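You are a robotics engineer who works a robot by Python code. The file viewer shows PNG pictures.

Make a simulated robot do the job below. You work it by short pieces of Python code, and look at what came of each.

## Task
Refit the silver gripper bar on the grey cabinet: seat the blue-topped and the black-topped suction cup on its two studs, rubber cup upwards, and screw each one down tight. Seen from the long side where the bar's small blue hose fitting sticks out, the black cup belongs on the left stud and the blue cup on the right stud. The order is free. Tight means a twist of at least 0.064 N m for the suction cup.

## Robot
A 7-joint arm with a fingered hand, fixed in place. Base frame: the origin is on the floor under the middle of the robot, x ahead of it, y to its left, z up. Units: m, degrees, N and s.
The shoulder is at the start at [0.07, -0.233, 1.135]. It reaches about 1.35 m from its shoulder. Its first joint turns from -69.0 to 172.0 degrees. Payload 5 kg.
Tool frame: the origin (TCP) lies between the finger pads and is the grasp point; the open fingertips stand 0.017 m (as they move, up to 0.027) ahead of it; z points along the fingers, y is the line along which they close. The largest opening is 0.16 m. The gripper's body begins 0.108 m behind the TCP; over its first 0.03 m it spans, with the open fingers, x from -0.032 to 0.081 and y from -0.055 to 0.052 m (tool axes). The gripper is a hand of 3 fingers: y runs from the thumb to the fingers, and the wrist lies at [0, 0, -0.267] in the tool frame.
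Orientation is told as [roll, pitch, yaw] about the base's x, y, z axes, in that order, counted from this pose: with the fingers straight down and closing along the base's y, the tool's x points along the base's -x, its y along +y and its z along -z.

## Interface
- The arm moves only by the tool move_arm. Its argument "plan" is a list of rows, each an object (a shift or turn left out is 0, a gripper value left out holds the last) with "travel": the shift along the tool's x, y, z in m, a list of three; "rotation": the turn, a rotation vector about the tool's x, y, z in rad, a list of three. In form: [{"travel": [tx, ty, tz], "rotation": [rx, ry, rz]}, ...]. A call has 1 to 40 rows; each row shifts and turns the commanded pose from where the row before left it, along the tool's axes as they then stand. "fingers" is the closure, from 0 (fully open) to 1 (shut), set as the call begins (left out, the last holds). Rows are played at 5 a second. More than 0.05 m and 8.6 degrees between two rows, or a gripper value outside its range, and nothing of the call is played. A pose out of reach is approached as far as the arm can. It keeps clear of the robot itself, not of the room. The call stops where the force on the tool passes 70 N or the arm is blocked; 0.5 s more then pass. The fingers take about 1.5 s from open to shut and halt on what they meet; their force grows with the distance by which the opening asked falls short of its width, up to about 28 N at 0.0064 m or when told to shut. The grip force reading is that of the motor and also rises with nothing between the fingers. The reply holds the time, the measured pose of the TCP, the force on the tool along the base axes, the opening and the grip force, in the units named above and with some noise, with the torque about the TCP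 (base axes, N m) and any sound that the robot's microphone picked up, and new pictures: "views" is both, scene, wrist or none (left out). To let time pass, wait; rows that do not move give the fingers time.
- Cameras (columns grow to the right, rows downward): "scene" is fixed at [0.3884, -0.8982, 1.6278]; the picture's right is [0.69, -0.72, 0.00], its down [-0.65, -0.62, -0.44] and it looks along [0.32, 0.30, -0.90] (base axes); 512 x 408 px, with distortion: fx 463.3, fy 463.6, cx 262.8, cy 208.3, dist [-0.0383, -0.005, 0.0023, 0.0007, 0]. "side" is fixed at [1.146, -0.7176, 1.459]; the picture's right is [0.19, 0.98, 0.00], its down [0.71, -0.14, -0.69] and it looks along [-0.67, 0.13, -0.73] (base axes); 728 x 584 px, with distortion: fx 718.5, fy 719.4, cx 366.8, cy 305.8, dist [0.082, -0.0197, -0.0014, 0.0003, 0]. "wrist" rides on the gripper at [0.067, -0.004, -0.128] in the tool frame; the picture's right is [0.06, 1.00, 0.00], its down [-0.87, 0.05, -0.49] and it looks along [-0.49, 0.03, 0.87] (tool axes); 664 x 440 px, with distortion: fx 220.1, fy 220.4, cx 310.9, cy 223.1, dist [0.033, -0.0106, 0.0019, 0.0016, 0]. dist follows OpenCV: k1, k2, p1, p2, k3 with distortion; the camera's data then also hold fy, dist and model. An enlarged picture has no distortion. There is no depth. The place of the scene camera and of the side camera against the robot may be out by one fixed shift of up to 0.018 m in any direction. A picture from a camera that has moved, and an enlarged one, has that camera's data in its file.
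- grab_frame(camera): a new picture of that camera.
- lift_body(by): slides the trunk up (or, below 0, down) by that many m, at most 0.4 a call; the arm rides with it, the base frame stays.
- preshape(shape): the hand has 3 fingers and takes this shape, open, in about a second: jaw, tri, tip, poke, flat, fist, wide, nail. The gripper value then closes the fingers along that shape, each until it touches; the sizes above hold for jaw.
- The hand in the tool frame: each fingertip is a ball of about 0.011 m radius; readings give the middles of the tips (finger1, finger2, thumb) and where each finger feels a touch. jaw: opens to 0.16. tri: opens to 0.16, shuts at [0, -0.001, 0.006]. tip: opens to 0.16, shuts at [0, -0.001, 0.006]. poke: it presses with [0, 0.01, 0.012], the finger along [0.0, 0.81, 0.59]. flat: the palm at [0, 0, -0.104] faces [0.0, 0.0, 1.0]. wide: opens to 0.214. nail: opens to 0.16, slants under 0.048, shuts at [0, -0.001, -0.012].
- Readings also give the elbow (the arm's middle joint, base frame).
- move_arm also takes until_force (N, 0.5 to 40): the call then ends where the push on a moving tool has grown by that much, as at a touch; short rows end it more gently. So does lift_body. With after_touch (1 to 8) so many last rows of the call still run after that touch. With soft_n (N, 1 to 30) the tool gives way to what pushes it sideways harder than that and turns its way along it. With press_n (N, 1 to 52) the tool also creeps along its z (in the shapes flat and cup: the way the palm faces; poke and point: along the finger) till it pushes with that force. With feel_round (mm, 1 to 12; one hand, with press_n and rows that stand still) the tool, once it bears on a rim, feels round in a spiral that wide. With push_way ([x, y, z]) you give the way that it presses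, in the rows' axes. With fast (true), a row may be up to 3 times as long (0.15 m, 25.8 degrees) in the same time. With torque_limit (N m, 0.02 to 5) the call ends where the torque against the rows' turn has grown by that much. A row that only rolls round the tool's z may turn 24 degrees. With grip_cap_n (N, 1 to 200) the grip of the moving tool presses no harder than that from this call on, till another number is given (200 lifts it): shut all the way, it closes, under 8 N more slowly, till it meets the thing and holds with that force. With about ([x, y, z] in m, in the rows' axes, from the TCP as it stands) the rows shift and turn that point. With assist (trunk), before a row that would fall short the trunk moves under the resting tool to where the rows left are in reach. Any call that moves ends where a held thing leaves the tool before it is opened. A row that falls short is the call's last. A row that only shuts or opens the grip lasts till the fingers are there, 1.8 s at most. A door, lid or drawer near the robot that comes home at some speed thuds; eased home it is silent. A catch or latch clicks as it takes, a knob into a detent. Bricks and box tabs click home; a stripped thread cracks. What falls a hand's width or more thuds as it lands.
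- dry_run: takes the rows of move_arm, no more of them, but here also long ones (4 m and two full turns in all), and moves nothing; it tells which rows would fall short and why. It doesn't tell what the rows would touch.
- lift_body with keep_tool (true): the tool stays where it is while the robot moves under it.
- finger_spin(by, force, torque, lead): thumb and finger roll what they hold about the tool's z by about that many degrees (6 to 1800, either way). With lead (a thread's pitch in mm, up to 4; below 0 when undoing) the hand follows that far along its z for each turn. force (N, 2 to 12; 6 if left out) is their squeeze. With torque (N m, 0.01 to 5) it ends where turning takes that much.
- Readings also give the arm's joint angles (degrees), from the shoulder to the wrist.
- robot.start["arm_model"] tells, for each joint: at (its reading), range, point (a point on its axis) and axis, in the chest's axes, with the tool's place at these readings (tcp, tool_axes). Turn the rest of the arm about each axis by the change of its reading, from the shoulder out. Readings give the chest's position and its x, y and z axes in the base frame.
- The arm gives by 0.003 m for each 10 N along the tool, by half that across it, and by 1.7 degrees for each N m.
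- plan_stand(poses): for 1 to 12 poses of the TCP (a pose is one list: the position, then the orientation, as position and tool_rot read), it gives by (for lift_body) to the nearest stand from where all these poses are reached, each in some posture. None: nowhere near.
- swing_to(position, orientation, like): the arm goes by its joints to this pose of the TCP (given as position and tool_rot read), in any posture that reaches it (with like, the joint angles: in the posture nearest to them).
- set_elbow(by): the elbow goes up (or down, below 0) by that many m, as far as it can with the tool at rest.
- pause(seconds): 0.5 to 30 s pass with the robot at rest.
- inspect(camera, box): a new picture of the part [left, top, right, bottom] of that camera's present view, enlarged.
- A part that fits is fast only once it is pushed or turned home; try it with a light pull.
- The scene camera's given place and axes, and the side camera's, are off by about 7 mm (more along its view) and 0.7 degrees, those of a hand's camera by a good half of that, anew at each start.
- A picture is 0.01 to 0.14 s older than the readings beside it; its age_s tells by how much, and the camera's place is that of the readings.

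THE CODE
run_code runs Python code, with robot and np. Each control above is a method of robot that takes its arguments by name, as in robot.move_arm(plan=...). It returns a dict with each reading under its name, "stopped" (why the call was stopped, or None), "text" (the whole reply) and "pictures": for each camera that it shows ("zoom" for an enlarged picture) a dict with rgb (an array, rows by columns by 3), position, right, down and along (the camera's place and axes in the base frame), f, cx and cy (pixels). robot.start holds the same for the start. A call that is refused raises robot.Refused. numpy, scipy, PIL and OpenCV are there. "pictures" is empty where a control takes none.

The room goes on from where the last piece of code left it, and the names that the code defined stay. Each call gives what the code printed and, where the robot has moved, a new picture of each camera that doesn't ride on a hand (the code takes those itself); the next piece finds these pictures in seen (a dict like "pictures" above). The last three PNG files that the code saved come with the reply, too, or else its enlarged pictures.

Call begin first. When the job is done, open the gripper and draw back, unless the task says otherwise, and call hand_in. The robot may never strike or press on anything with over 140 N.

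Request:
begin()

```text
The code runs in /workdir/runs/start0.
time_s: 0.0
position: [0.7172, -0.3554, 1.0056]
tool_rot: [0.0, 0.1, -0.1]
wrist_force: [-0.2, 0.7, -1.1]
moment: [0.02, -0.04, -0.03]
gripper_width: 0.1597
grasp_force: 0.0
shape: jaw
fingertips: [[0.015, 0.0903, 0.0073], [-0.0154, 0.0899, 0.0076], [0.0002, -0.092, 0.0059]]
joint angles: [131.8, 47.8, -121.4, 106.8, -83.8, 25.7, 52.8]
elbow: [0.3814, -0.6298, 1.3874]
trunk travel left (down, up): [-0.525, 0.415]
chest position: [0.0051, -0.0062, 1.1349]
chest axes: [[1.0, -0.0004, -0.004], [0.0004, 1.0, 0.0046], [0.004, -0.0046, 1.0]]
at 0 s; pictures: scene, side
```

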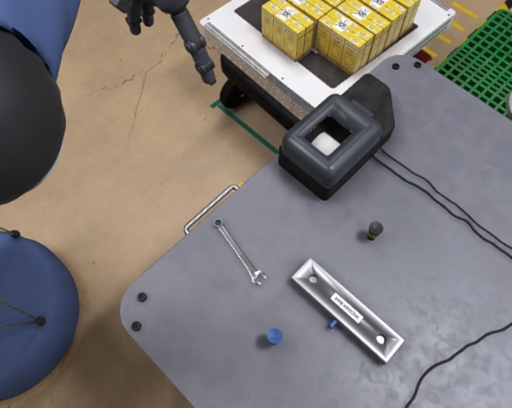

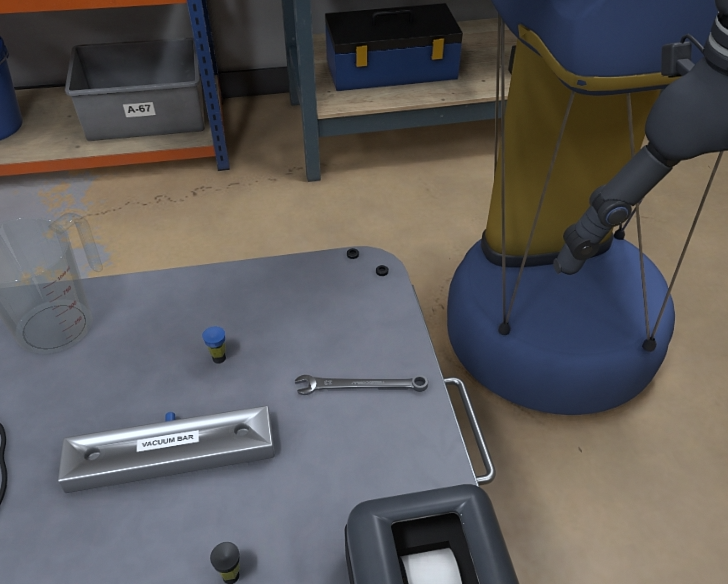

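```python
import numpy as np, cv2
from PIL import Image
print(robot.start.keys())
print(robot.start['arm_model'])
for k,v in robot.start['pictures'].items():
    print(k,{a:b for a,b in v.items() if a!='rgb'})
def sv(p,name):
    Image.fromarray(p['rgb']).save(name)
r=robot.grab_frame(camera='wrist'); print(r['text']); print(r['pictures'].keys())
sv(r['pictures']['wrist'],'w.png')
r=robot.inspect(camera='side',box=[40,300,320,584]); sv(r['pictures']['zoom'],'z1.png')
print({a:b for a,b in r['pictures']['zoom'].items() if a!='rgb'})
r=robot.inspect(camera='scene',box=[240,200,420,380]); sv(r['pictures']['zoom'],'z2.png')
```

```text
dict_keys(['stopped', 'text', 'time_s', 'position', 'tool_rot', 'wrist_force', 'moment', 'gripper_width', 'grasp_force', 'shape', 'fingertips', 'joint angles', 'elbow', 'trunk travel left (down, up)', 'chest position', 'chest axes', 'pictures', 'arm_model'])
{'at': [131.78, 47.75, -121.41, 106.76, -83.81, 25.72, 52.82], 'range': [[-66.0, 170.0], [-23.0, 147.0], [-147.0, 147.0], [2.0, 144.0], [-84.0, 84.0], [-115.0, 115.0], [-172.0, 172.0]], 'point': [[0.0655, -0.14, 0.0015], [0.0655, -0.228, 0.0019], [0.1496, -0.3523, 0.0782], [0.3769, -0.6209, 0.2577], [0.675, -0.3179, 0.2323], [0.7082, -0.3434, 0.1478], [0.7086, -0.3438, 0.0928]], 'axis': [[0.0, -1.0, 0.0046], [0.6692, -0.0034, -0.7431], [0.4996, -0.7382, 0.4533], [-0.2844, 0.3545, 0.8907], [0.7143, -0.5413, 0.4435], [0.6051, 0.7962, -0.0027], [0.0068, -0.0085, -0.9999]], 'slides': [False, False, False, False, False, False, False], 'tcp': [0.71, -0.3456, -0.1189], 'tool_axes': [[-1.0, 0.0009, -0.0068], [0.001, 1.0, -0.0085], [0.0068, -0.0085, -0.9999]]}
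scene {'position': array([ 0.3884, -0.8982,  1.6278]), 'right': array([ 0.6898, -0.724 ,  0.    ]), 'down': array([-0.6515, -0.6207, -0.4363]), 'along': array([ 0.3158,  0.3009, -0.8998]), 'f': 463.3, 'cx': 262.8, 'cy': 208.3, 'fy': 463.6, 'dist': array([-0.0383, -0.005 ,  0.0023,  0.0007,  0.    ]), 'model': 'radial', 'age_s': 0.074}
wrist {'position': array([ 0.6515, -0.3609,  1.1335]), 'right': array([-0.0615,  0.9981,  0.0015]), 'down': array([0.8696, 0.0528, 0.4909]), 'along': array([ 0.4899,  0.0315, -0.8712]), 'f': 220.1, 'cx': 310.9, 'cy': 223.1, 'fy': 220.4, 'dist': array([ 0.033 , -0.0106,  0.0019,  0.0016,  0.    ]), 'model': 'radial', 'age_s': 0.021}
side {'position': array([ 1.146 , -0.7176,  1.459 ]), 'right': array([0.1872, 0.9823, 0.    ]), 'down': array([ 0.7146, -0.1362, -0.6862]), 'along': array([-0.674 ,  0.1285, -0.7274]), 'f': 718.5, 'cx': 366.8, 'cy': 305.8, 'fy': 719.4, 'dist': array([ 0.082 , -0.0197, -0.0014,  0.0003,  0.    ]), 'model': 'radial', 'age_s': 0.042}
taken
dict_keys(['wrist'])
{'position': array([ 1.146 , -0.7176,  1.459 ]), 'right': array([0.1872, 0.9823, 0.    ]), 'down': array([ 0.7146, -0.1362, -0.6862]), 'along': array([-0.674 ,  0.1285, -0.7274]), 'f': 1486.6, 'cx': 744.8, 'cy': 12.0, 'age_s': 0.042}
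at 0 s; pictures: w.png, z1.png, z2.png
```

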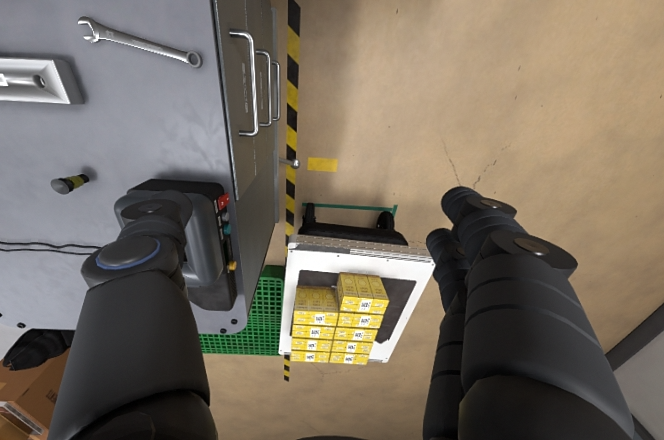

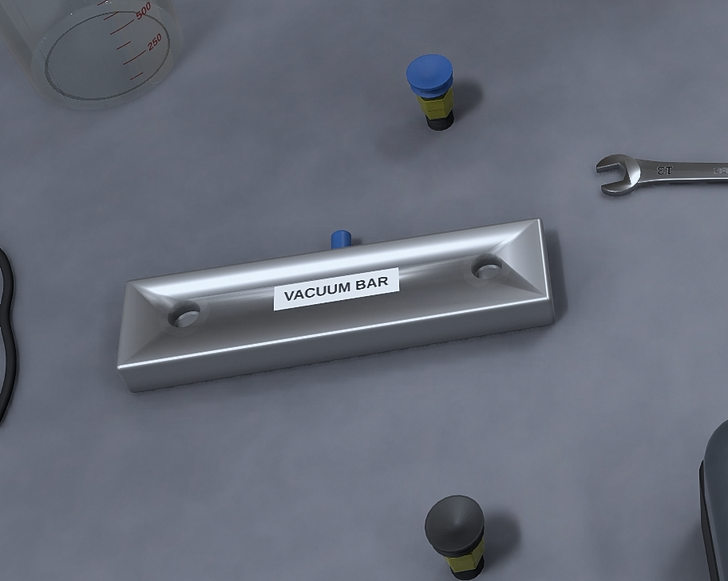

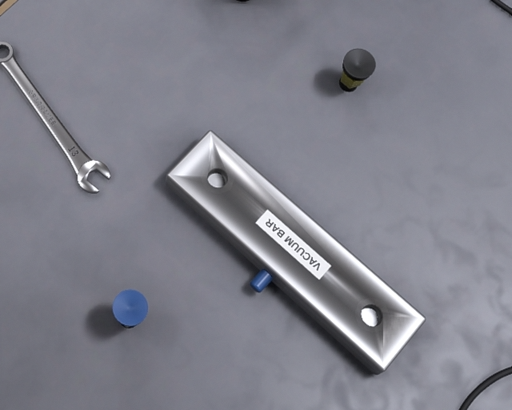

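```python
Z={}
def zoom(cam,box,name=None):
    r=robot.inspect(camera=cam,box=box); p=r['pictures']['zoom']
    if name: sv(p,name); Z[name]=p
    return p
zoom('side',[205,400,285,464],'a.png')
zoom('side',[175,310,255,374],'b.png')
zoom('scene',[285,250,345,310],'c.png')
```

```text
at 0 s; pictures: a.png, b.png, c.png
```

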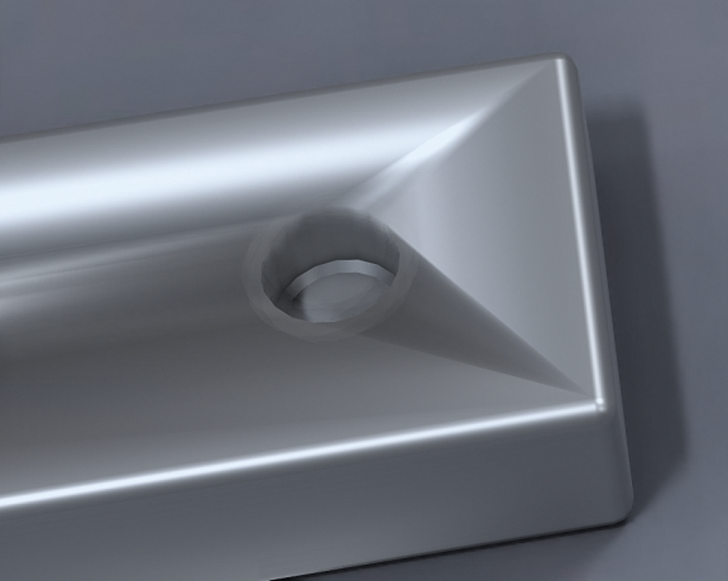

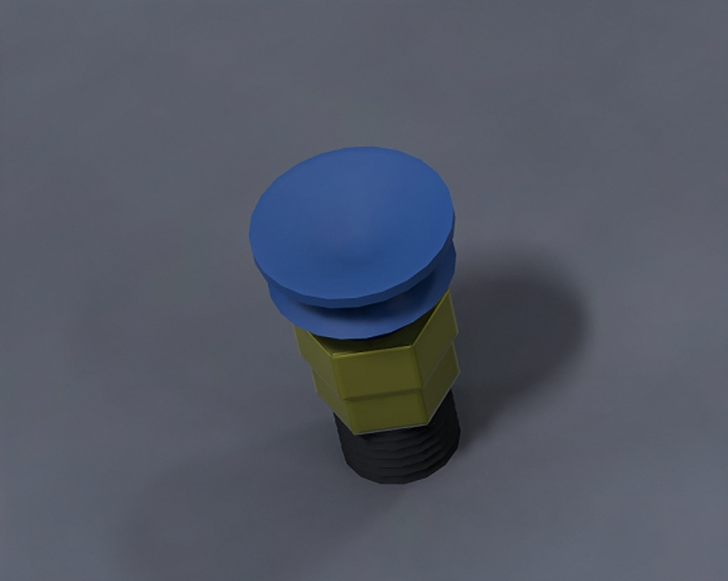

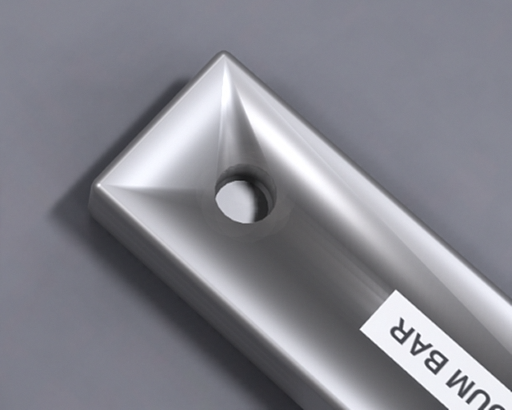

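```python
def ray(p,u,v):
    if 'dist' in p and p['dist'] is not None:
        K=np.array([[p['f'],0,p['cx']],[0,p.get('fy',p['f']),p['cy']],[0,0,1]])
        x,y=cv2.undistortPoints(np.array([[[u,v]]],float),K,np.array(p['dist'],float))[0,0]
    else:
        x,y=(u-p['cx'])/p['f'],(v-p['cy'])/p['f']
    d=np.array(p['along'])+x*np.array(p['right'])+y*np.array(p['down'])
    return np.array(p['position'],float),d/np.linalg.norm(d)
def tri(*rays):
    A=np.zeros((3,3));b=np.zeros(3)
    for o,d in rays:
        M=np.eye(3)-np.outer(d,d);A+=M;b+=M@o
    x=np.linalg.solve(A,b)
    return x,[round(float(np.linalg.norm((np.eye(3)-np.outer(d,d))@(x-o))),4) for o,d in rays]
def atz(p,u,v,z):
    o,d=ray(p,u,v);return o+d*(z-o[2])/d[2]
def proj(p,X):
    d=np.array(X)-p['position'];c=np.array([d@p['right'],d@p['down'],d@p['along']])
    if 'dist' in p:
        K=np.array([[p['f'],0,p['cx']],[0,p.get('fy',p['f']),p['cy']],[0,0,1]])
        return cv2.projectPoints(c[None],np.zeros(3),np.zeros(3),K,np.array(p['dist'],float))[0][0,0]
    return np.array([p['cx']+p['f']*c[0]/c[2],p['cy']+p['f']*c[1]/c[2]])
np.set_printoptions(precision=4,suppress=True)
print(tri(ray(Z['a.png'],330,266),ray(Z['c.png'],245,194)))
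print(tri(ray(Z['a.png'],560,58),ray(Z['c.png'],98,187)))
print(tri(ray(Z['a.png'],600,405),ray(Z['c.png'],224,55)))
zoom('scene',[245,310,305,358],'d.png')
zoom('scene',[345,205,405,253],'e.png')
zoom('side',[185,520,265,584],'f.png')
```

```text
(array([ 0.6545, -0.7772,  0.7468]), [0.0045, 0.0045])
(array([ 0.6271, -0.7451,  0.7461]), [0.0044, 0.0044])
(array([ 0.6822, -0.7451,  0.7474]), [0.0044, 0.0044])
at 0 s; pictures: d.png, e.png, f.png
```

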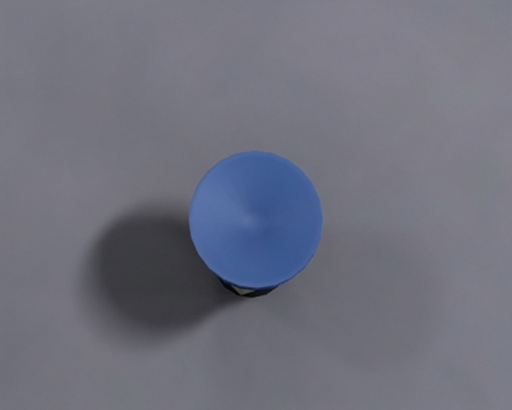

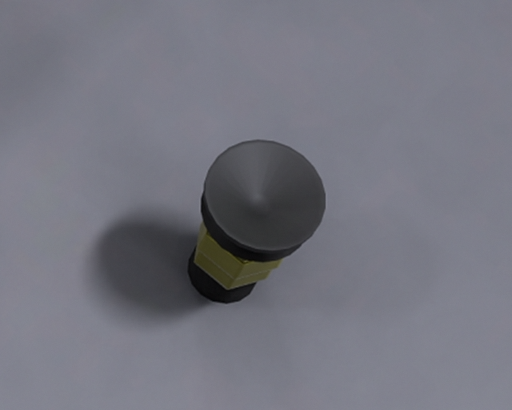

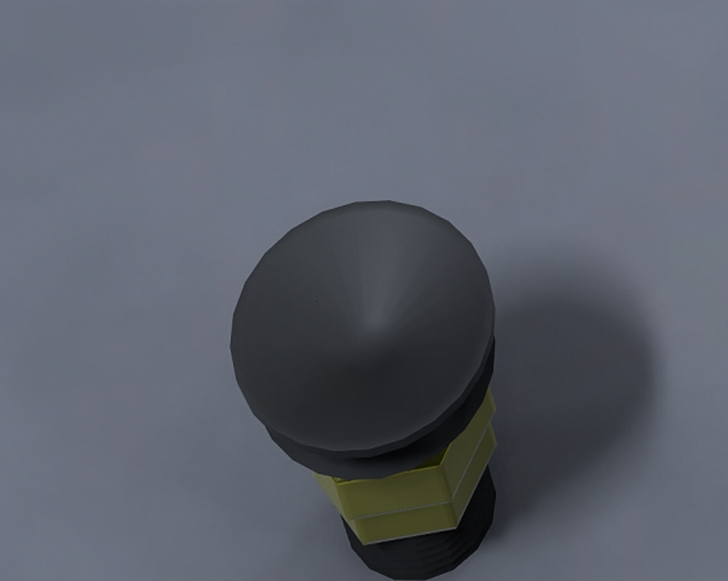

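```python
zoom('scene',[350,315,410,363],'g.png')
zoom('side',[50,430,130,494],'h.png')
zoom('side',[0,180,300,420],'i.png')
```

```text
at 0 s; pictures: g.png, h.png, i.png
```

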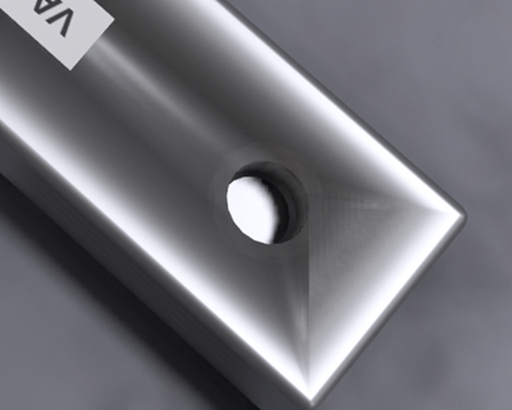

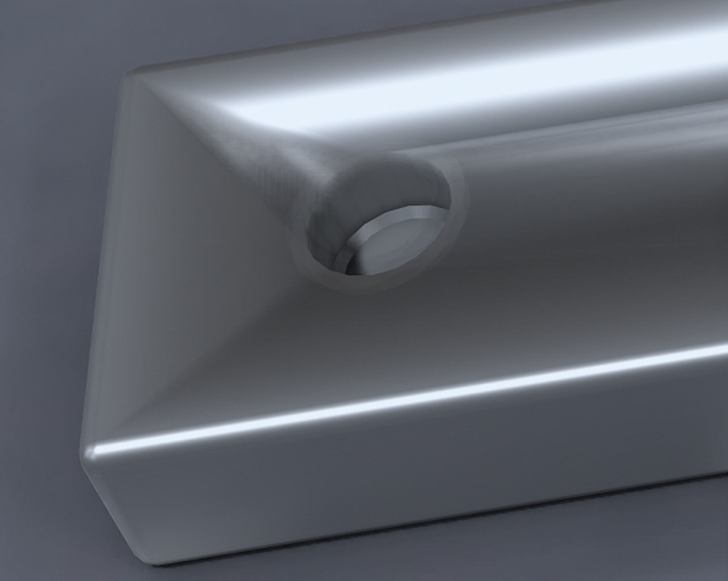

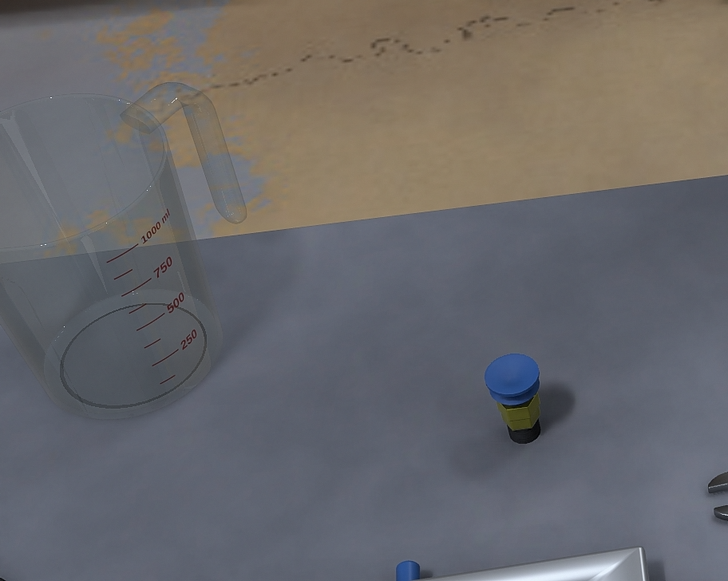

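```python
hA=tri(ray(Z['a.png'],330,266),ray(Z['c.png'],245,194));print('holeA',hA)
hB=tri(ray(Z['h.png'],379,213),ray(Z['g.png'],266,202));print('holeB',hB)
bl=tri(ray(Z['b.png'],352,223),ray(Z['d.png'],256,219));print('blue top',bl)
bk=tri(ray(Z['f.png'],363,323),ray(Z['e.png'],265,195));print('black top',bk)
print('black base',tri(ray(Z['f.png'],421,520),ray(Z['e.png'],222,268)))
print('corner',tri(ray(Z['h.png'],92,455),ray(Z['g.png'],462,215)))
print('corner',tri(ray(Z['h.png'],130,73),ray(Z['g.png'],310,402)))
print('fitting',tri(ray(Z['z1.png'],341,238) if 'z1.png' in Z else ray(robot.start['pictures']['side'],171,415),ray(robot.start['pictures']['scene'],332,326)))
def scale(p,X): return ((X-p['position'])@p['along'])/p['f']
print('blue top dia',133*scale(Z['d.png'],bl[0]), 205*scale(Z['b.png'],bl[0]))
print('black top dia',122*scale(Z['e.png'],bk[0]), 262*scale(Z['f.png'],bk[0]))
print('shank',122*scale(Z['b.png'],bl[0]-[0,0,.035]))
print('hole',148*scale(Z['a.png'],hA[0]), 82*scale(Z['g.png'],hB[0]))
print('jug',atz(Z['i.png'],130,355,0.725))
for z in [.72,.725,.73]: print(atz(Z['b.png'],398,437,z))
```

```text
holeA (array([ 0.6545, -0.7772,  0.7468]), [0.0045, 0.0045])
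holeB (array([ 0.6532, -0.9449,  0.7461]), [0.0053, 0.0053])
blue top (array([ 0.5183, -0.8001,  0.7662]), [0.0043, 0.0043])
black top (array([ 0.8145, -0.8018,  0.77  ]), [0.0055, 0.0055])
black base (array([ 0.8156, -0.8016,  0.7215]), [0.005, 0.005])
corner (array([ 0.6809, -0.9777,  0.745 ]), [0.0056, 0.0056])
corner (array([ 0.6259, -0.9775,  0.746 ]), [0.0053, 0.0053])
fitting (array([ 0.6105, -0.8612,  0.736 ]), [0.0064, 0.0064])
blue top dia 0.028585560285222928 0.028671157780717604
black top dia 0.029050952064295688 0.02831775163716197
shank 0.017536896016344547
hole 0.0190122585491563 0.01814056483252352
jug [ 0.4253 -1.0108  0.725 ]
[ 0.518  -0.7965  0.72  ]
[ 0.5222 -0.7959  0.725 ]
[ 0.5265 -0.7954  0.73  ]
at 0 s; pictures: none, as the robot has not moved
```

```python
from scipy.spatial.transform import Rotation as Rot
R0=np.diag([-1.,1,-1])
def Rm(rpy): return Rot.from_euler('xyz',rpy,degrees=True).as_matrix()@R0
S={'last':robot.start}
def upd(r):
    if 'position' in r: S['last']=r
    return r
def pose():
    r=S['last'];return np.array(r['position'],float),Rm(r['tool_rot'])
def rows_to(p1,rpy,step=0.03,astep=7,p0=None,Ra=None):
    if p0 is None: p0,Ra=pose()
    Rb=Rm(rpy);rv=Rot.from_matrix(Ra.T@Rb).as_rotvec();d=np.array(p1)-p0
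    n=max(1,int(np.ceil(np.linalg.norm(d)/step)),int(np.ceil(np.degrees(np.linalg.norm(rv))/astep)))
    rows=[];R=Ra.copy()
    for i in range(n):
        rows.append({'travel':(R.T@d/n).tolist(),'rotation':(rv/n).tolist()})
        R=R@Rot.from_rotvec(rv/n).as_matrix()
    return rows
def brief(r):
    print({k:r.get(k) for k in ['stopped','time_s','position','tool_rot','wrist_force','moment','gripper_width','grasp_force','joint angles','elbow']})
def go(p1,rpy,step=0.03,astep=7,quiet=False,**kw):
    rows=rows_to(p1,rpy,step,astep)
    assert len(rows)<=40
    r=upd(robot.move_arm(plan=rows,**kw))
    if not quiet or r['stopped']: brief(r)
    return r
print(robot.dry_run(plan=rows_to([0.68,-0.86,0.95],[0,0,0]))['text'])
for P in ([0.654,-0.777,0.77],[0.653,-0.945,0.77],[0.52,-0.8,0.745],[0.815,-0.8,0.745]):
    print(P,robot.dry_run(plan=rows_to(P,[0,0,0]))['text'])
print(robot.plan_stand(poses=[[0.654,-0.777,0.77,0,0,0],[0.653,-0.945,0.77,0,0,0],[0.52,-0.8,0.745,0,0,0],[0.815,-0.8,0.745,0,0,0]])['text'])
```

```text
would fall short: row 11, 12, 13, 14, 15, 16, 17 (row 11: joint 3, 5 at its end (1 is at the shoulder); short by 0.007 m and 0.0 degrees; another posture of the arm reaches the last pose; with assist the robot looks for a place from which the rows are in reach)
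fingertips at the last pose, as now bent (base frame): [[0.665, -0.769, 0.945], [0.695, -0.769, 0.945], [0.681, -0.951, 0.947]]
[0.654, -0.777, 0.77] every row is in reach
fingertips at the last pose, as now bent (base frame): [[0.639, -0.686, 0.764], [0.669, -0.686, 0.764], [0.655, -0.868, 0.767]]
[0.653, -0.945, 0.77] every row is in reach
fingertips at the last pose, as now bent (base frame): [[0.638, -0.854, 0.766], [0.668, -0.854, 0.765], [0.652, -1.036, 0.768]]
[0.52, -0.8, 0.745] would fall short: row 13, 14, 15, 16, 17, 18, 19 (row 13: joint 3, 5 at its end (1 is at the shoulder); short by 0.009 m and 0.0 degrees; another posture of the arm reaches the last pose; with assist the robot looks for a place from which the rows are in reach)
fingertips at the last pose, as now bent (base frame): [[0.506, -0.709, 0.74], [0.536, -0.709, 0.74], [0.521, -0.891, 0.742]]
[0.815, -0.8, 0.745] every row is in reach
fingertips at the last pose, as now bent (base frame): [[0.801, -0.709, 0.74], [0.831, -0.709, 0.74], [0.816, -0.891, 0.742]]
by: 0.0
at 0 s; pictures: scene, side
```

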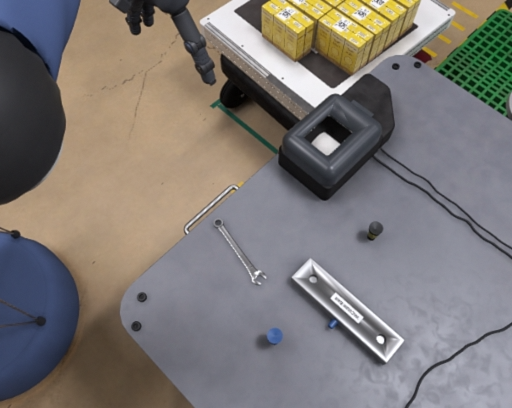

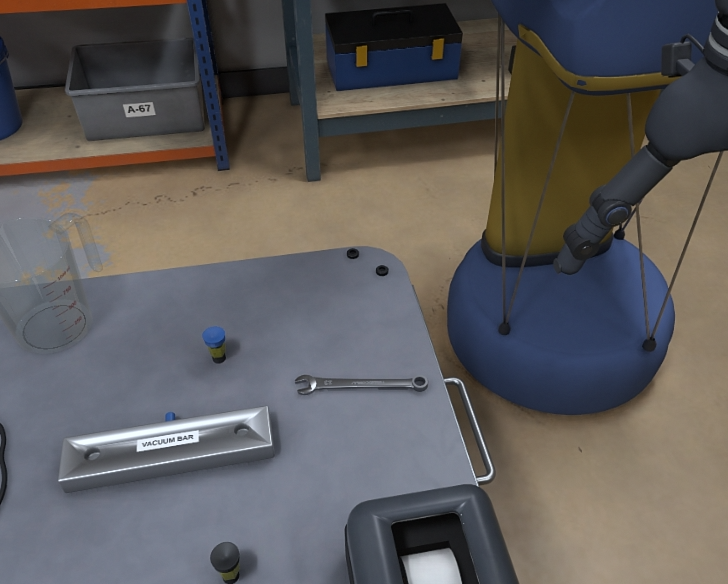

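```python
am=robot.start['arm_model']
at=np.array(am['at']);rng=np.array(am['range']);pts=np.array(am['point']);axs=np.array(am['axis']);axs/=np.linalg.norm(axs,axis=1)[:,None]
def fk(q,chest=None,dz=0):
    R=np.eye(3);t=np.zeros(3);js=[]
    for i in range(7):
        js.append(R@pts[i]+t)
        Ri=Rot.from_rotvec(axs[i]*np.radians(q[i]-at[i])).as_matrix()
        t=R@(pts[i]-Ri@pts[i])+t;R=R@Ri
    C=np.array(robot.start['chest axes']).T;c=np.array(robot.start['chest position'])+[0,0,dz]
    return C@(R@np.array(am['tcp'])+t)+c, C@R@np.array(am['tool_axes']).T, [C@j+c for j in js]
print(fk(at))
from scipy.optimize import least_squares
mid=rng.mean(1);half=(rng[:,1]-rng[:,0])/2
def ik(P,rpy,q0,dz=0,w=0.003):
    Rt=Rm(rpy)
    def f(q):
        p,R,_=fk(q,dz=dz)
        return np.r_[p-P,0.3*Rot.from_matrix(R@Rt.T).as_rotvec(),w*((q-mid)/half)**3]
    s=least_squares(f,np.clip(q0,rng[:,0]+.1,rng[:,1]-.1),bounds=(rng[:,0],rng[:,1]))
    return s.x,np.linalg.norm(s.fun[:6])
T=[[0.654,-0.777,0.77],[0.653,-0.945,0.77],[0.52,-0.8,0.745],[0.815,-0.8,0.745]]
for dz in [0,0.15,0.3]:
  for P in T:
    q,e=ik(np.array(P),[0,0,0],at,dz)
    print(dz,P,q.round(0),round(e,4),fk(q,dz=dz)[2][3].round(2))
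```

```text
(array([ 0.7145, -0.3515,  1.0116]), array([[-1.    ,  0.0014,  0.0028],
       [ 0.0013,  1.    , -0.0039],
       [-0.0028, -0.0039, -1.    ]]), [array([ 0.0706, -0.1462,  1.1355]), array([ 0.0705, -0.2342,  1.1355]), array([ 0.1549, -0.3589,  1.2109]), array([ 0.3828, -0.6284,  1.3882]), array([ 0.6809, -0.3254,  1.363 ]), array([ 0.7138, -0.3506,  1.2783]), array([ 0.7139, -0.3507,  1.2233])])
0 [0.654, -0.777, 0.77] [ 114.   76. -122.   84.  -82.    6.    7.] 0.0001 [ 0.23 -0.77  1.18]
0 [0.653, -0.945, 0.77] [ 110.   72. -124.   56.  -81.   13.  -16.] 0.0 [ 0.27 -0.76  1.19]
0 [0.52, -0.8, 0.745] [-15. 115. -19. 100. -51.  18.  16.] 0.0 [ 0.16 -0.75  1.35]
0 [0.815, -0.8, 0.745] [ 103.   56. -125.   53.  -75.   20.   -2.] 0.0 [ 0.41 -0.68  1.19]
0.15 [0.654, -0.777, 0.77] [  87.   75. -106.   80.  -71.    3.    5.] 0.0 [ 0.25 -0.77  1.27]
0.15 [0.653, -0.945, 0.77] [  86.   70. -109.   52.  -71.   13.  -16.] 0.0 [ 0.29 -0.75  1.26]
0.15 [0.52, -0.8, 0.745] [ 53.  88. -74.  92. -69.  -2.   3.] 0.0 [ 0.12 -0.79  1.26]
0.15 [0.815, -0.8, 0.745] [  86.   54. -113.   46.  -68.   16.   -4.] 0.0 [ 0.43 -0.67  1.24]
0.3 [0.654, -0.777, 0.77] [ 65.  69. -94.  70. -61.   1.   2.] 0.0 [ 0.28 -0.75  1.33]
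0.3 [0.653, -0.945, 0.77] [  67.   62. -100.   39.  -61.   16.  -18.] 0.0 [ 0.34 -0.71  1.31]
0.3 [0.52, -0.8, 0.745] [ 44.  80. -78.  82. -56.  -3.   0.] 0.0 [ 0.17 -0.78  1.34]
0.3 [0.815, -0.8, 0.745] [  71.   44. -113.   27.  -59.   24.   -7.] 0.0001 [ 0.47 -0.6   1.28]
at 0 s; pictures: none, as the robot has not moved
```

```python
r=upd(robot.lift_body(by=0.2));print(r['text'])
r=upd(robot.preshape(shape='tip'));print(r['text'])
for P in ([0.68,-0.86,0.95],[0.654,-0.777,0.77],[0.653,-0.945,0.77],[0.52,-0.8,0.745],[0.815,-0.8,0.745]):
    print(P,robot.dry_run(plan=rows_to(P,[0,0,0]))['text'])
```

```text
time_s: 3.1
position: [0.7176, -0.3564, 1.2046]
tool_rot: [0.1, 0.2, -0.1]
wrist_force: [-0.5, -0.4, -0.5]
moment: [0.03, 0.0, 0.01]
gripper_width: 0.1597
grasp_force: 0.0
shape: jaw
fingertips: [[0.015, 0.0903, 0.0073], [-0.0154, 0.0899, 0.0076], [0.0002, -0.092, 0.0059]]
joint angles: [131.8, 47.8, -121.5, 106.9, -83.7, 25.8, 52.9]
elbow: [0.3806, -0.6281, 1.5886]
trunk travel left (down, up): [-0.725, 0.215]
chest position: [0.0055, -0.0057, 1.3334]
chest axes: [[1.0, 0.0, -0.0042], [0.0, 1.0, 0.0048], [0.0042, -0.0048, 1.0]]
time_s: 4.0
position: [0.7173, -0.356, 1.2051]
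tool_rot: [0.1, 0.2, -0.1]
wrist_force: [-0.2, -0.2, -0.5]
moment: [0.03, 0.01, -0.02]
gripper_width: 0.1597
grasp_force: 0.0
shape: tip
fingertips: [[0.015, 0.0903, 0.0073], [-0.0154, 0.0899, 0.0076], [0.0002, -0.092, 0.0059]]
joint angles: [131.8, 47.8, -121.5, 106.9, -83.8, 25.8, 52.9]
elbow: [0.3815, -0.6296, 1.5883]
trunk travel left (down, up): [-0.725, 0.215]
chest position: [0.0053, -0.0054, 1.3335]
chest axes: [[1.0, 0.0, -0.004], [0.0, 1.0, 0.0047], [0.004, -0.0047, 1.0]]
[0.68, -0.86, 0.95] every row is in reach
fingertips at the last pose, as now bent (base frame): [[0.666, -0.768, 0.947], [0.696, -0.768, 0.947], [0.682, -0.95, 0.949]]
[0.654, -0.777, 0.77] every row is in reach
fingertips at the last pose, as now bent (base frame): [[0.64, -0.686, 0.766], [0.67, -0.686, 0.766], [0.655, -0.868, 0.768]]
[0.653, -0.945, 0.77] every row is in reach
fingertips at the last pose, as now bent (base frame): [[0.639, -0.854, 0.766], [0.669, -0.854, 0.766], [0.654, -1.036, 0.768]]
[0.52, -0.8, 0.745] every row is in reach
fingertips at the last pose, as now bent (base frame): [[0.506, -0.708, 0.74], [0.536, -0.708, 0.741], [0.521, -0.89, 0.743]]
[0.815, -0.8, 0.745] every row is in reach
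fingertips at the last pose, as now bent (base frame): [[0.801, -0.709, 0.741], [0.831, -0.709, 0.741], [0.816, -0.891, 0.743]]
at 4 s; pictures: scene, side
```

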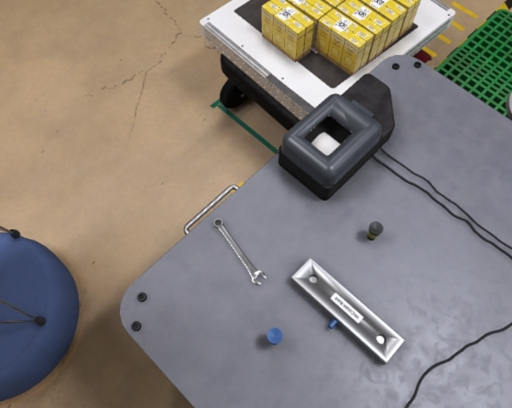

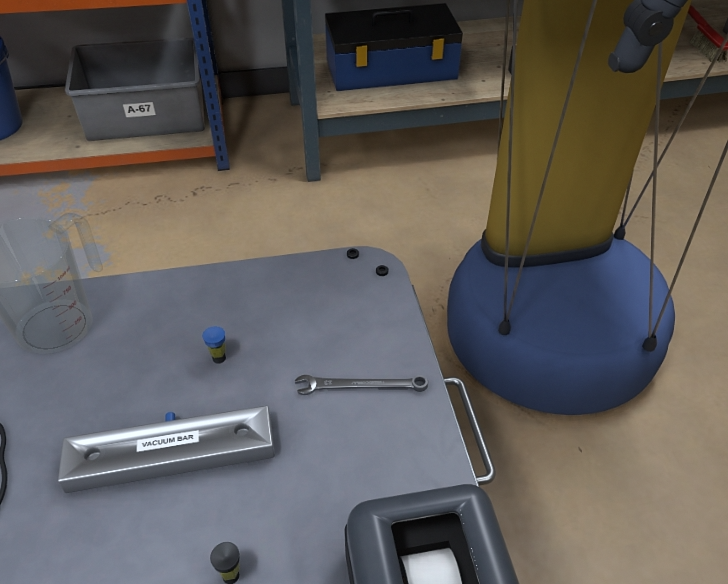

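```python
go([0.72,-0.45,0.98],[0,0,0])
go([0.68,-0.86,0.90],[0,0,0])
W=[]
def wshot(name=None):
    r=robot.grab_frame(camera='wrist');p=r['pictures']['wrist'];p['pose']=pose();W.append(p)
    if name: sv(p,name)
    return p
p=wshot('w.png')
```

```text
{'stopped': None, 'time_s': 6.3, 'position': [0.7215, -0.4502, 0.9814], 'tool_rot': [0.1, 0.1, -0.1], 'wrist_force': [-0.1, 0.4, 0.3], 'moment': [-0.01, -0.02, 0.02], 'gripper_width': 0.1598, 'grasp_force': 0.0, 'joint angles': [119.3, 54.9, -131.2, 105.8, -69.8, 11.1, 46.9], 'elbow': [0.3824, -0.6764, 1.4818]}
{'stopped': None, 'time_s': 10.2, 'position': [0.6805, -0.8608, 0.9013], 'tool_rot': [-0.2, 0.0, -0.1], 'wrist_force': [0.3, 0.3, 0.1], 'moment': [0.01, -0.02, 0.03], 'gripper_width': 0.1598, 'grasp_force': 0.0, 'joint angles': [108.9, 71.5, -128.0, 70.1, -72.7, 11.7, -1.5], 'elbow': [0.2702, -0.756, 1.3853]}
at 10 s; pictures: scene, side, w.png
```

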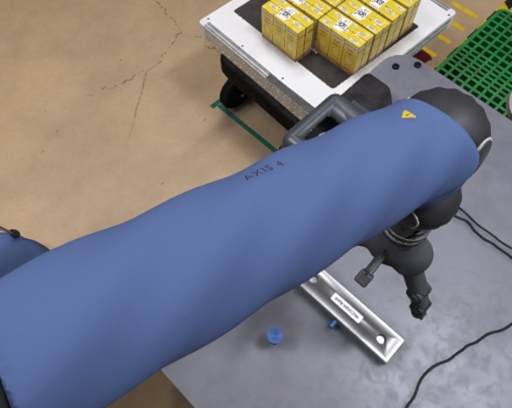

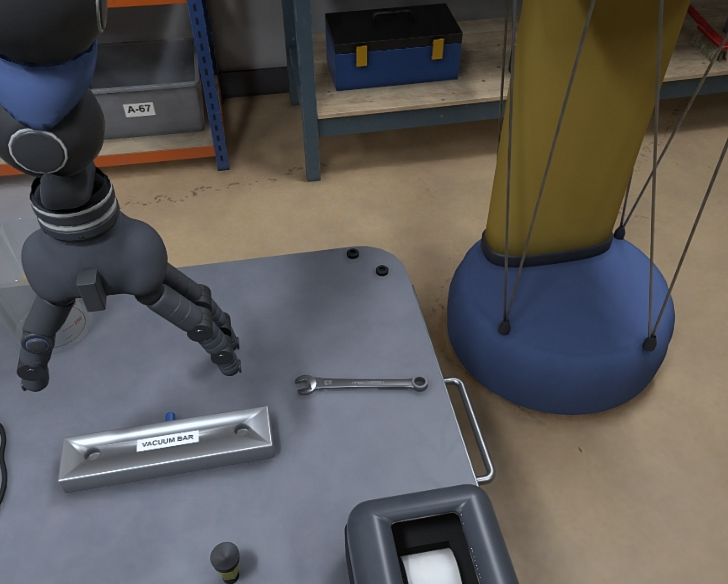

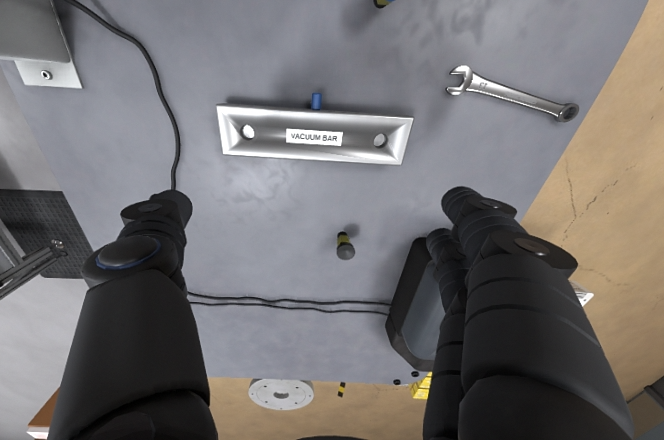

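```python
Z0=[{'travel':[0,0,0],'rotation':[0,0,0]}]
def fingers(c,n=3,**kw):
    r=upd(robot.move_arm(plan=[dict(Z0[0],fingers=c)]+Z0*(n-1),**kw));return r
try:
    r=upd(robot.move_arm(plan=Z0*3,fingers=0.5))
    print('arg ok')
    def fingers(c,n=3,**kw):
        return upd(robot.move_arm(plan=Z0*n,fingers=c,**kw))
except Exception as e: print(e)
for c in [0.5,0.7,0.8,0.87]:
    r=fingers(c);print(c,r['gripper_width'],r['fingertips'],r['grasp_force'])
p=wshot('w.png')
zoom('side',[0,200,280,440],'a2.png')
```

```text
arg ok
0.5 0.0793 [[0.0145, 0.0499, 0.0055], [-0.0155, 0.0506, 0.0064], [0.0003, -0.0518, 0.004]] 0.0
0.7 0.0482 [[0.0151, 0.0338, 0.0063], [-0.0146, 0.0335, 0.0065], [0.0004, -0.0357, 0.0051]] 0.0
0.8 0.0327 [[0.0149, 0.0267, 0.0063], [-0.0154, 0.0262, 0.0057], [-0.0002, -0.0267, 0.004]] 0.1
0.87 0.0204 [[0.0146, 0.0211, 0.0067], [-0.0151, 0.0216, 0.0072], [-0.0009, -0.0215, 0.0049]] 0.0
at 18 s; pictures: scene, side, w.png, a2.png
```

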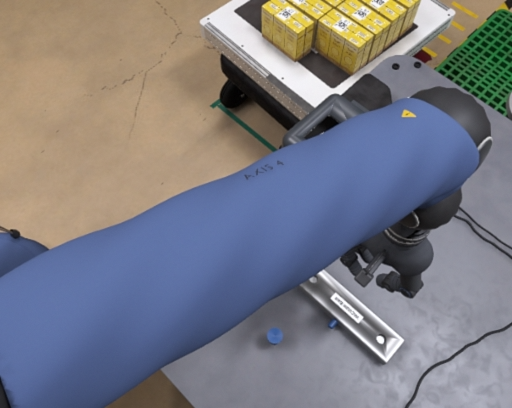

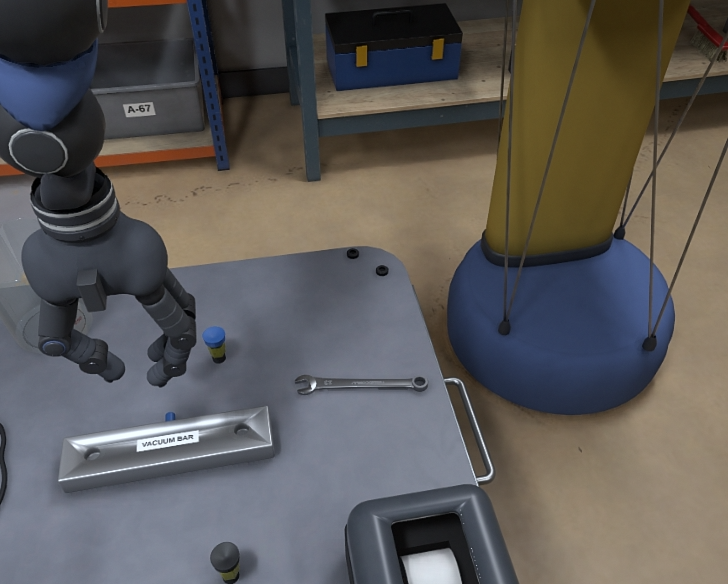

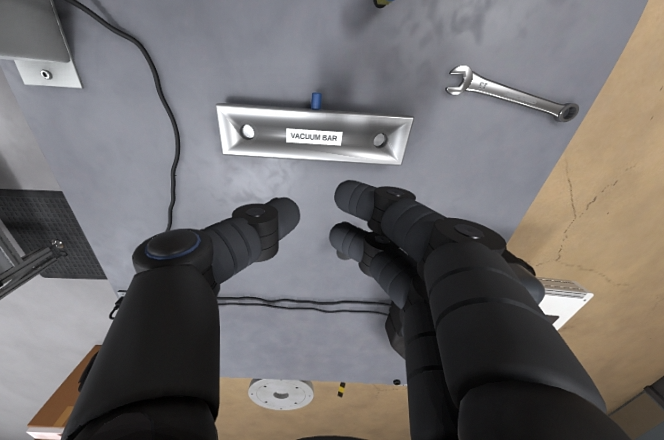

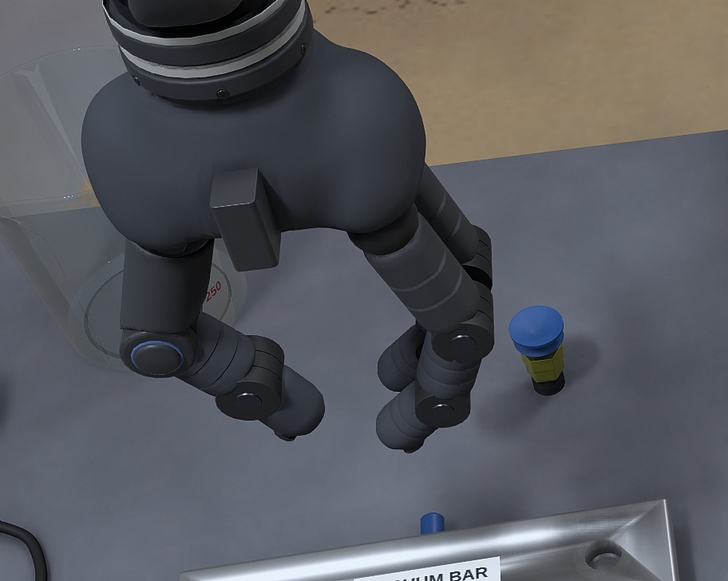

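```python
fingers(0.5)
PT={'A':hA[0].copy(),'B':hB[0].copy(),'blue':bl[0].copy(),'black':bk[0].copy()}
def wzoom(X,hw=36,cam='wrist',base=None):
    p=base if base is not None else robot.grab_frame(camera=cam)['pictures'][cam]
    u,v=proj(p,X);H,Wd=p['rgb'].shape[:2];hh=hw*H/Wd
    if not(hw<u<Wd-hw and hh<v<H-hh): return None
    z=robot.inspect(camera=cam,box=[int(u-hw),int(v-hh),int(u+hw),int(v+hh)])['pictures']['zoom']
    z['pose']=pose();return z
V=[]
def survey(keys):
    upd(robot.pause(seconds=0.5))
    b=wshot()
    for k in keys:
        z=wzoom(PT[k],55,base=b)
        if z is not None: V.append((k,z))
def montage(ims,name,cols=3,size=None):
    ims=[np.array(i) for i in ims]
    h=max(i.shape[0] for i in ims);w=max(i.shape[1] for i in ims)
    rows=(len(ims)+cols-1)//cols
    M=np.zeros((rows*h,cols*w,3),np.uint8)
    for n,i in enumerate(ims):
        M[n//cols*h:n//cols*h+i.shape[0],n%cols*w:n%cols*w+i.shape[1]]=i
    Image.fromarray(M).save(name)
for P,y in [([0.654,-0.777,0.82],0),([0.654,-0.777,0.82],70),([0.654,-0.777,0.82],-70),([0.654,-0.945,0.82],-70),([0.654,-0.945,0.82],0),([0.654,-0.945,0.82],70)]:
    go(P,[0,0,y],astep=8)
    survey(['A','B','blue','black'])
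print([(i,k,z['rgb'].shape) for i,(k,z) in enumerate(V)])
montage([cv2.resize(z['rgb'],None,fx=.5,fy=.5,interpolation=cv2.INTER_AREA) for k,z in V],'m.png',cols=4)
```

```text
{'stopped': None, 'time_s': 20.5, 'position': [0.6535, -0.7754, 0.8206], 'tool_rot': [-0.2, -0.1, 0.3], 'wrist_force': [0.6, -0.1, -0.4], 'moment': [0.02, -0.01, 0.01], 'gripper_width': 0.0796, 'grasp_force': 0.1, 'joint angles': [102.0, 74.2, -125.1, 83.0, -66.7, 5.4, 8.7], 'elbow': [0.2532, -0.7671, 1.3516]}
{'stopped': None, 'time_s': 23.2, 'position': [0.6553, -0.7774, 0.8191], 'tool_rot': [-0.1, -0.1, 69.8], 'wrist_force': [0.0, -0.5, -0.1], 'moment': [0.04, -0.02, -0.03], 'gripper_width': 0.0796, 'grasp_force': 0.1, 'joint angles': [103.8, 74.0, -127.1, 82.8, -66.4, 6.4, -60.9], 'elbow': [0.2529, -0.7641, 1.3489]}
{'stopped': None, 'time_s': 27.8, 'position': [0.6526, -0.7758, 0.8203], 'tool_rot': [-0.2, 0.2, -69.8], 'wrist_force': [0.7, -0.3, -0.8], 'moment': [-0.01, -0.01, 0.01], 'gripper_width': 0.0796, 'grasp_force': 0.0, 'joint angles': [91.6, 75.4, -110.6, 81.7, -71.4, 2.9, 76.6], 'elbow': [0.2456, -0.7657, 1.3209]}
{'stopped': None, 'time_s': 30.0, 'position': [0.6551, -0.948, 0.8196], 'tool_rot': [0.3, 0.3, -69.7], 'wrist_force': [0.4, -0.6, 0.2], 'moment': [0.02, 0.0, 0.02], 'gripper_width': 0.0796, 'grasp_force': 0.0, 'joint angles': [92.2, 71.2, -115.7, 54.9, -70.4, 13.9, 55.8], 'elbow': [0.2859, -0.754, 1.3164]}
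{'stopped': None, 'time_s': 32.7, 'position': [0.6528, -0.9437, 0.8211], 'tool_rot': [0.1, -0.1, -0.3], 'wrist_force': [0.4, 0.4, -0.5], 'moment': [-0.02, -0.01, 0.0], 'gripper_width': 0.0796, 'grasp_force': 0.2, 'joint angles': [97.9, 71.1, -124.3, 57.4, -67.7, 15.9, -10.9], 'elbow': [0.2801, -0.7561, 1.3287]}
{'stopped': None, 'time_s': 35.5, 'position': [0.6546, -0.9465, 0.8192], 'tool_rot': [-0.1, 0.1, 70.0], 'wrist_force': [0.7, 0.6, -0.6], 'moment': [-0.04, -0.01, -0.02], 'gripper_width': 0.0796, 'grasp_force': 0.1, 'joint angles': [98.7, 70.4, -126.5, 56.9, -66.9, 17.0, -80.8], 'elbow': [0.2895, -0.7513, 1.3316]}
[(0, 'A', (441, 664, 3)), (1, 'B', (441, 664, 3)), (2, 'black', (441, 664, 3)), (3, 'A', (441, 664, 3)), (4, 'blue', (441, 664, 3)), (5, 'black', (441, 664, 3)), (6, 'A', (441, 664, 3)), (7, 'B', (441, 664, 3)), (8, 'blue', (441, 664, 3)), (9, 'black', (441, 664, 3)), (10, 'B', (441, 664, 3)), (11, 'A', (441, 664, 3)), (12, 'B', (441, 664, 3)), (13, 'black', (441, 664, 3)), (14, 'A', (441, 664, 3)), (15, 'B', (441, 664, 3)), (16, 'blue', (441, 664, 3)), (17, 'black', (441, 664, 3))]
at 36 s; pictures: scene, side, m.png
```

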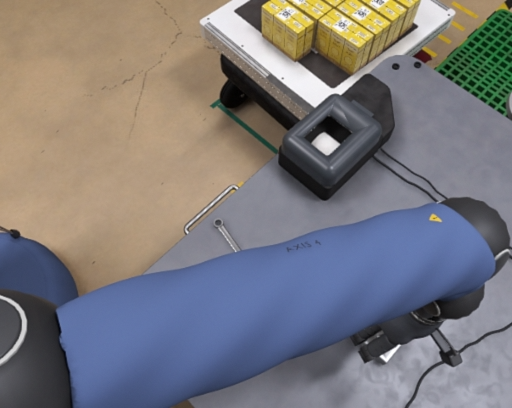

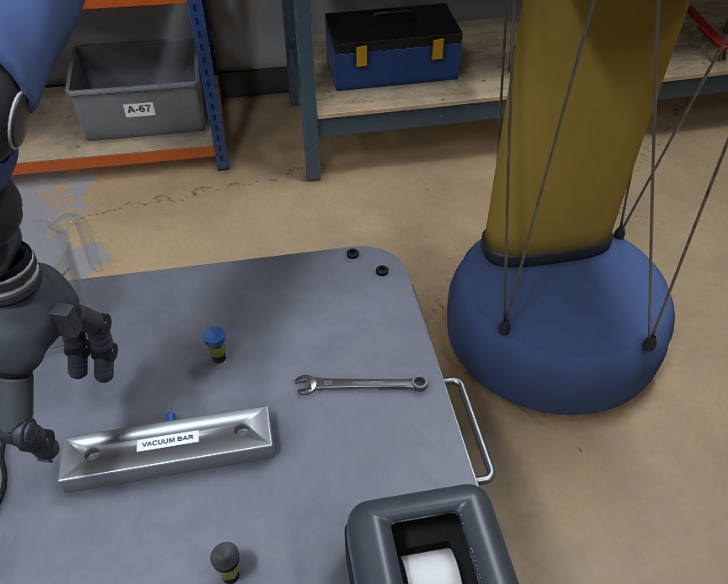

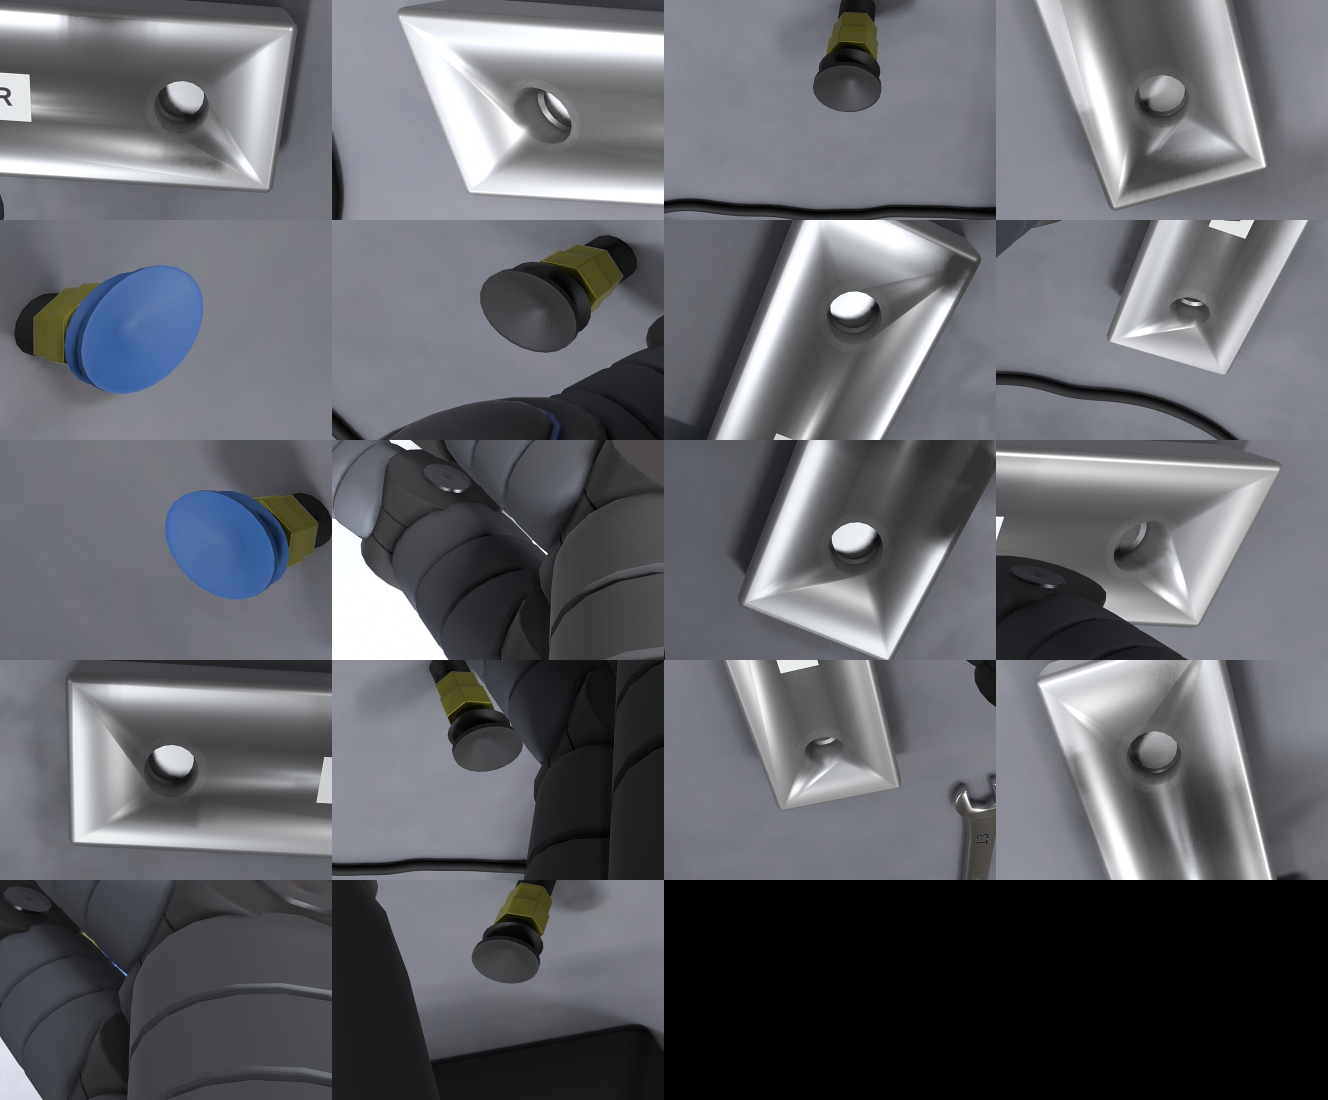

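```python
obs={0:(181,107),1:(211,115),2:(183,88),3:(166,100),4:(142,109),5:(196,90),6:(190,96),7:(195,91),8:(221,105),10:(192,107),11:(147,106),12:(171,110),13:(155,88),14:(160,91),15:(158,97),17:(174,82)}
keys=['A','B','blue','black']
def corr(z,c):
    C=np.array([z['right'],z['down'],z['along']]).T
    q={k:v for k,v in z.items()}
    q['position']=z['position']+C@c[:3]
    C2=C@Rot.from_rotvec(c[3:6]).as_matrix()
    q['right'],q['down'],q['along']=C2.T
    return q
OB=[(V[i][0],V[i][1],np.array(uv)*2+0.5) for i,uv in obs.items()]
def fres(x):
    out=[]
    for k,z,uv in OB:
        X=x[6+3*keys.index(k):9+3*keys.index(k)]
        out+=list((proj(corr(z,x[:6]),X)-uv)/3.)
    return np.r_[out,x[:3]/0.004,x[3:6]/np.radians(0.4)]
x0=np.r_[np.zeros(6),np.concatenate([PT[k] for k in keys])]
s=least_squares(fres,x0,x_scale=0.001)
print(s.x[:3],np.degrees(s.x[3:6]));print(s.x[6:].reshape(4,3));print((s.fun[:-6]*3).reshape(-1,2).round(1).tolist())
sd=np.sqrt(np.diag(np.linalg.inv(s.jac.T@s.jac)));print(sd)
WC=s.x[:6].copy();PW={k:s.x[6+3*i:9+3*i].copy() for i,k in enumerate(keys)}
print({k:PW[k]-PT[k] for k in keys})
```

```text
[-0.0036  0.0003  0.0013] [ 0.0133  0.001  -0.0819]
[[ 0.6586 -0.7764  0.7316]
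 [ 0.6594 -0.9467  0.7309]
 [ 0.5212 -0.8002  0.7536]
 [ 0.8213 -0.8012  0.7525]]
[[0.8, 0.9], [-0.2, 0.7], [-2.7, 1.8], [0.4, 0.4], [-4.0, 0.2], [1.8, 1.1], [1.0, 1.0], [-2.7, 0.1], [-4.5, 0.1], [0.6, -0.9], [0.2, 1.8], [4.7, 3.5], [3.4, 1.6], [3.9, -3.4], [0.5, -5.5], [-1.3, -4.8]]
[0.0008 0.0021 0.0035 0.0032 0.0028 0.0018 0.0003 0.0003 0.0041 0.0003
 0.0003 0.0041 0.0007 0.0004 0.0042 0.0009 0.0005 0.0041]
{'A': array([ 0.0042,  0.0008, -0.0152]), 'B': array([ 0.0061, -0.0018, -0.0152]), 'blue': array([ 0.0028, -0.    , -0.0127]), 'black': array([ 0.0069,  0.0007, -0.0175])}
at 36 s; pictures: none, as the robot has not moved
```

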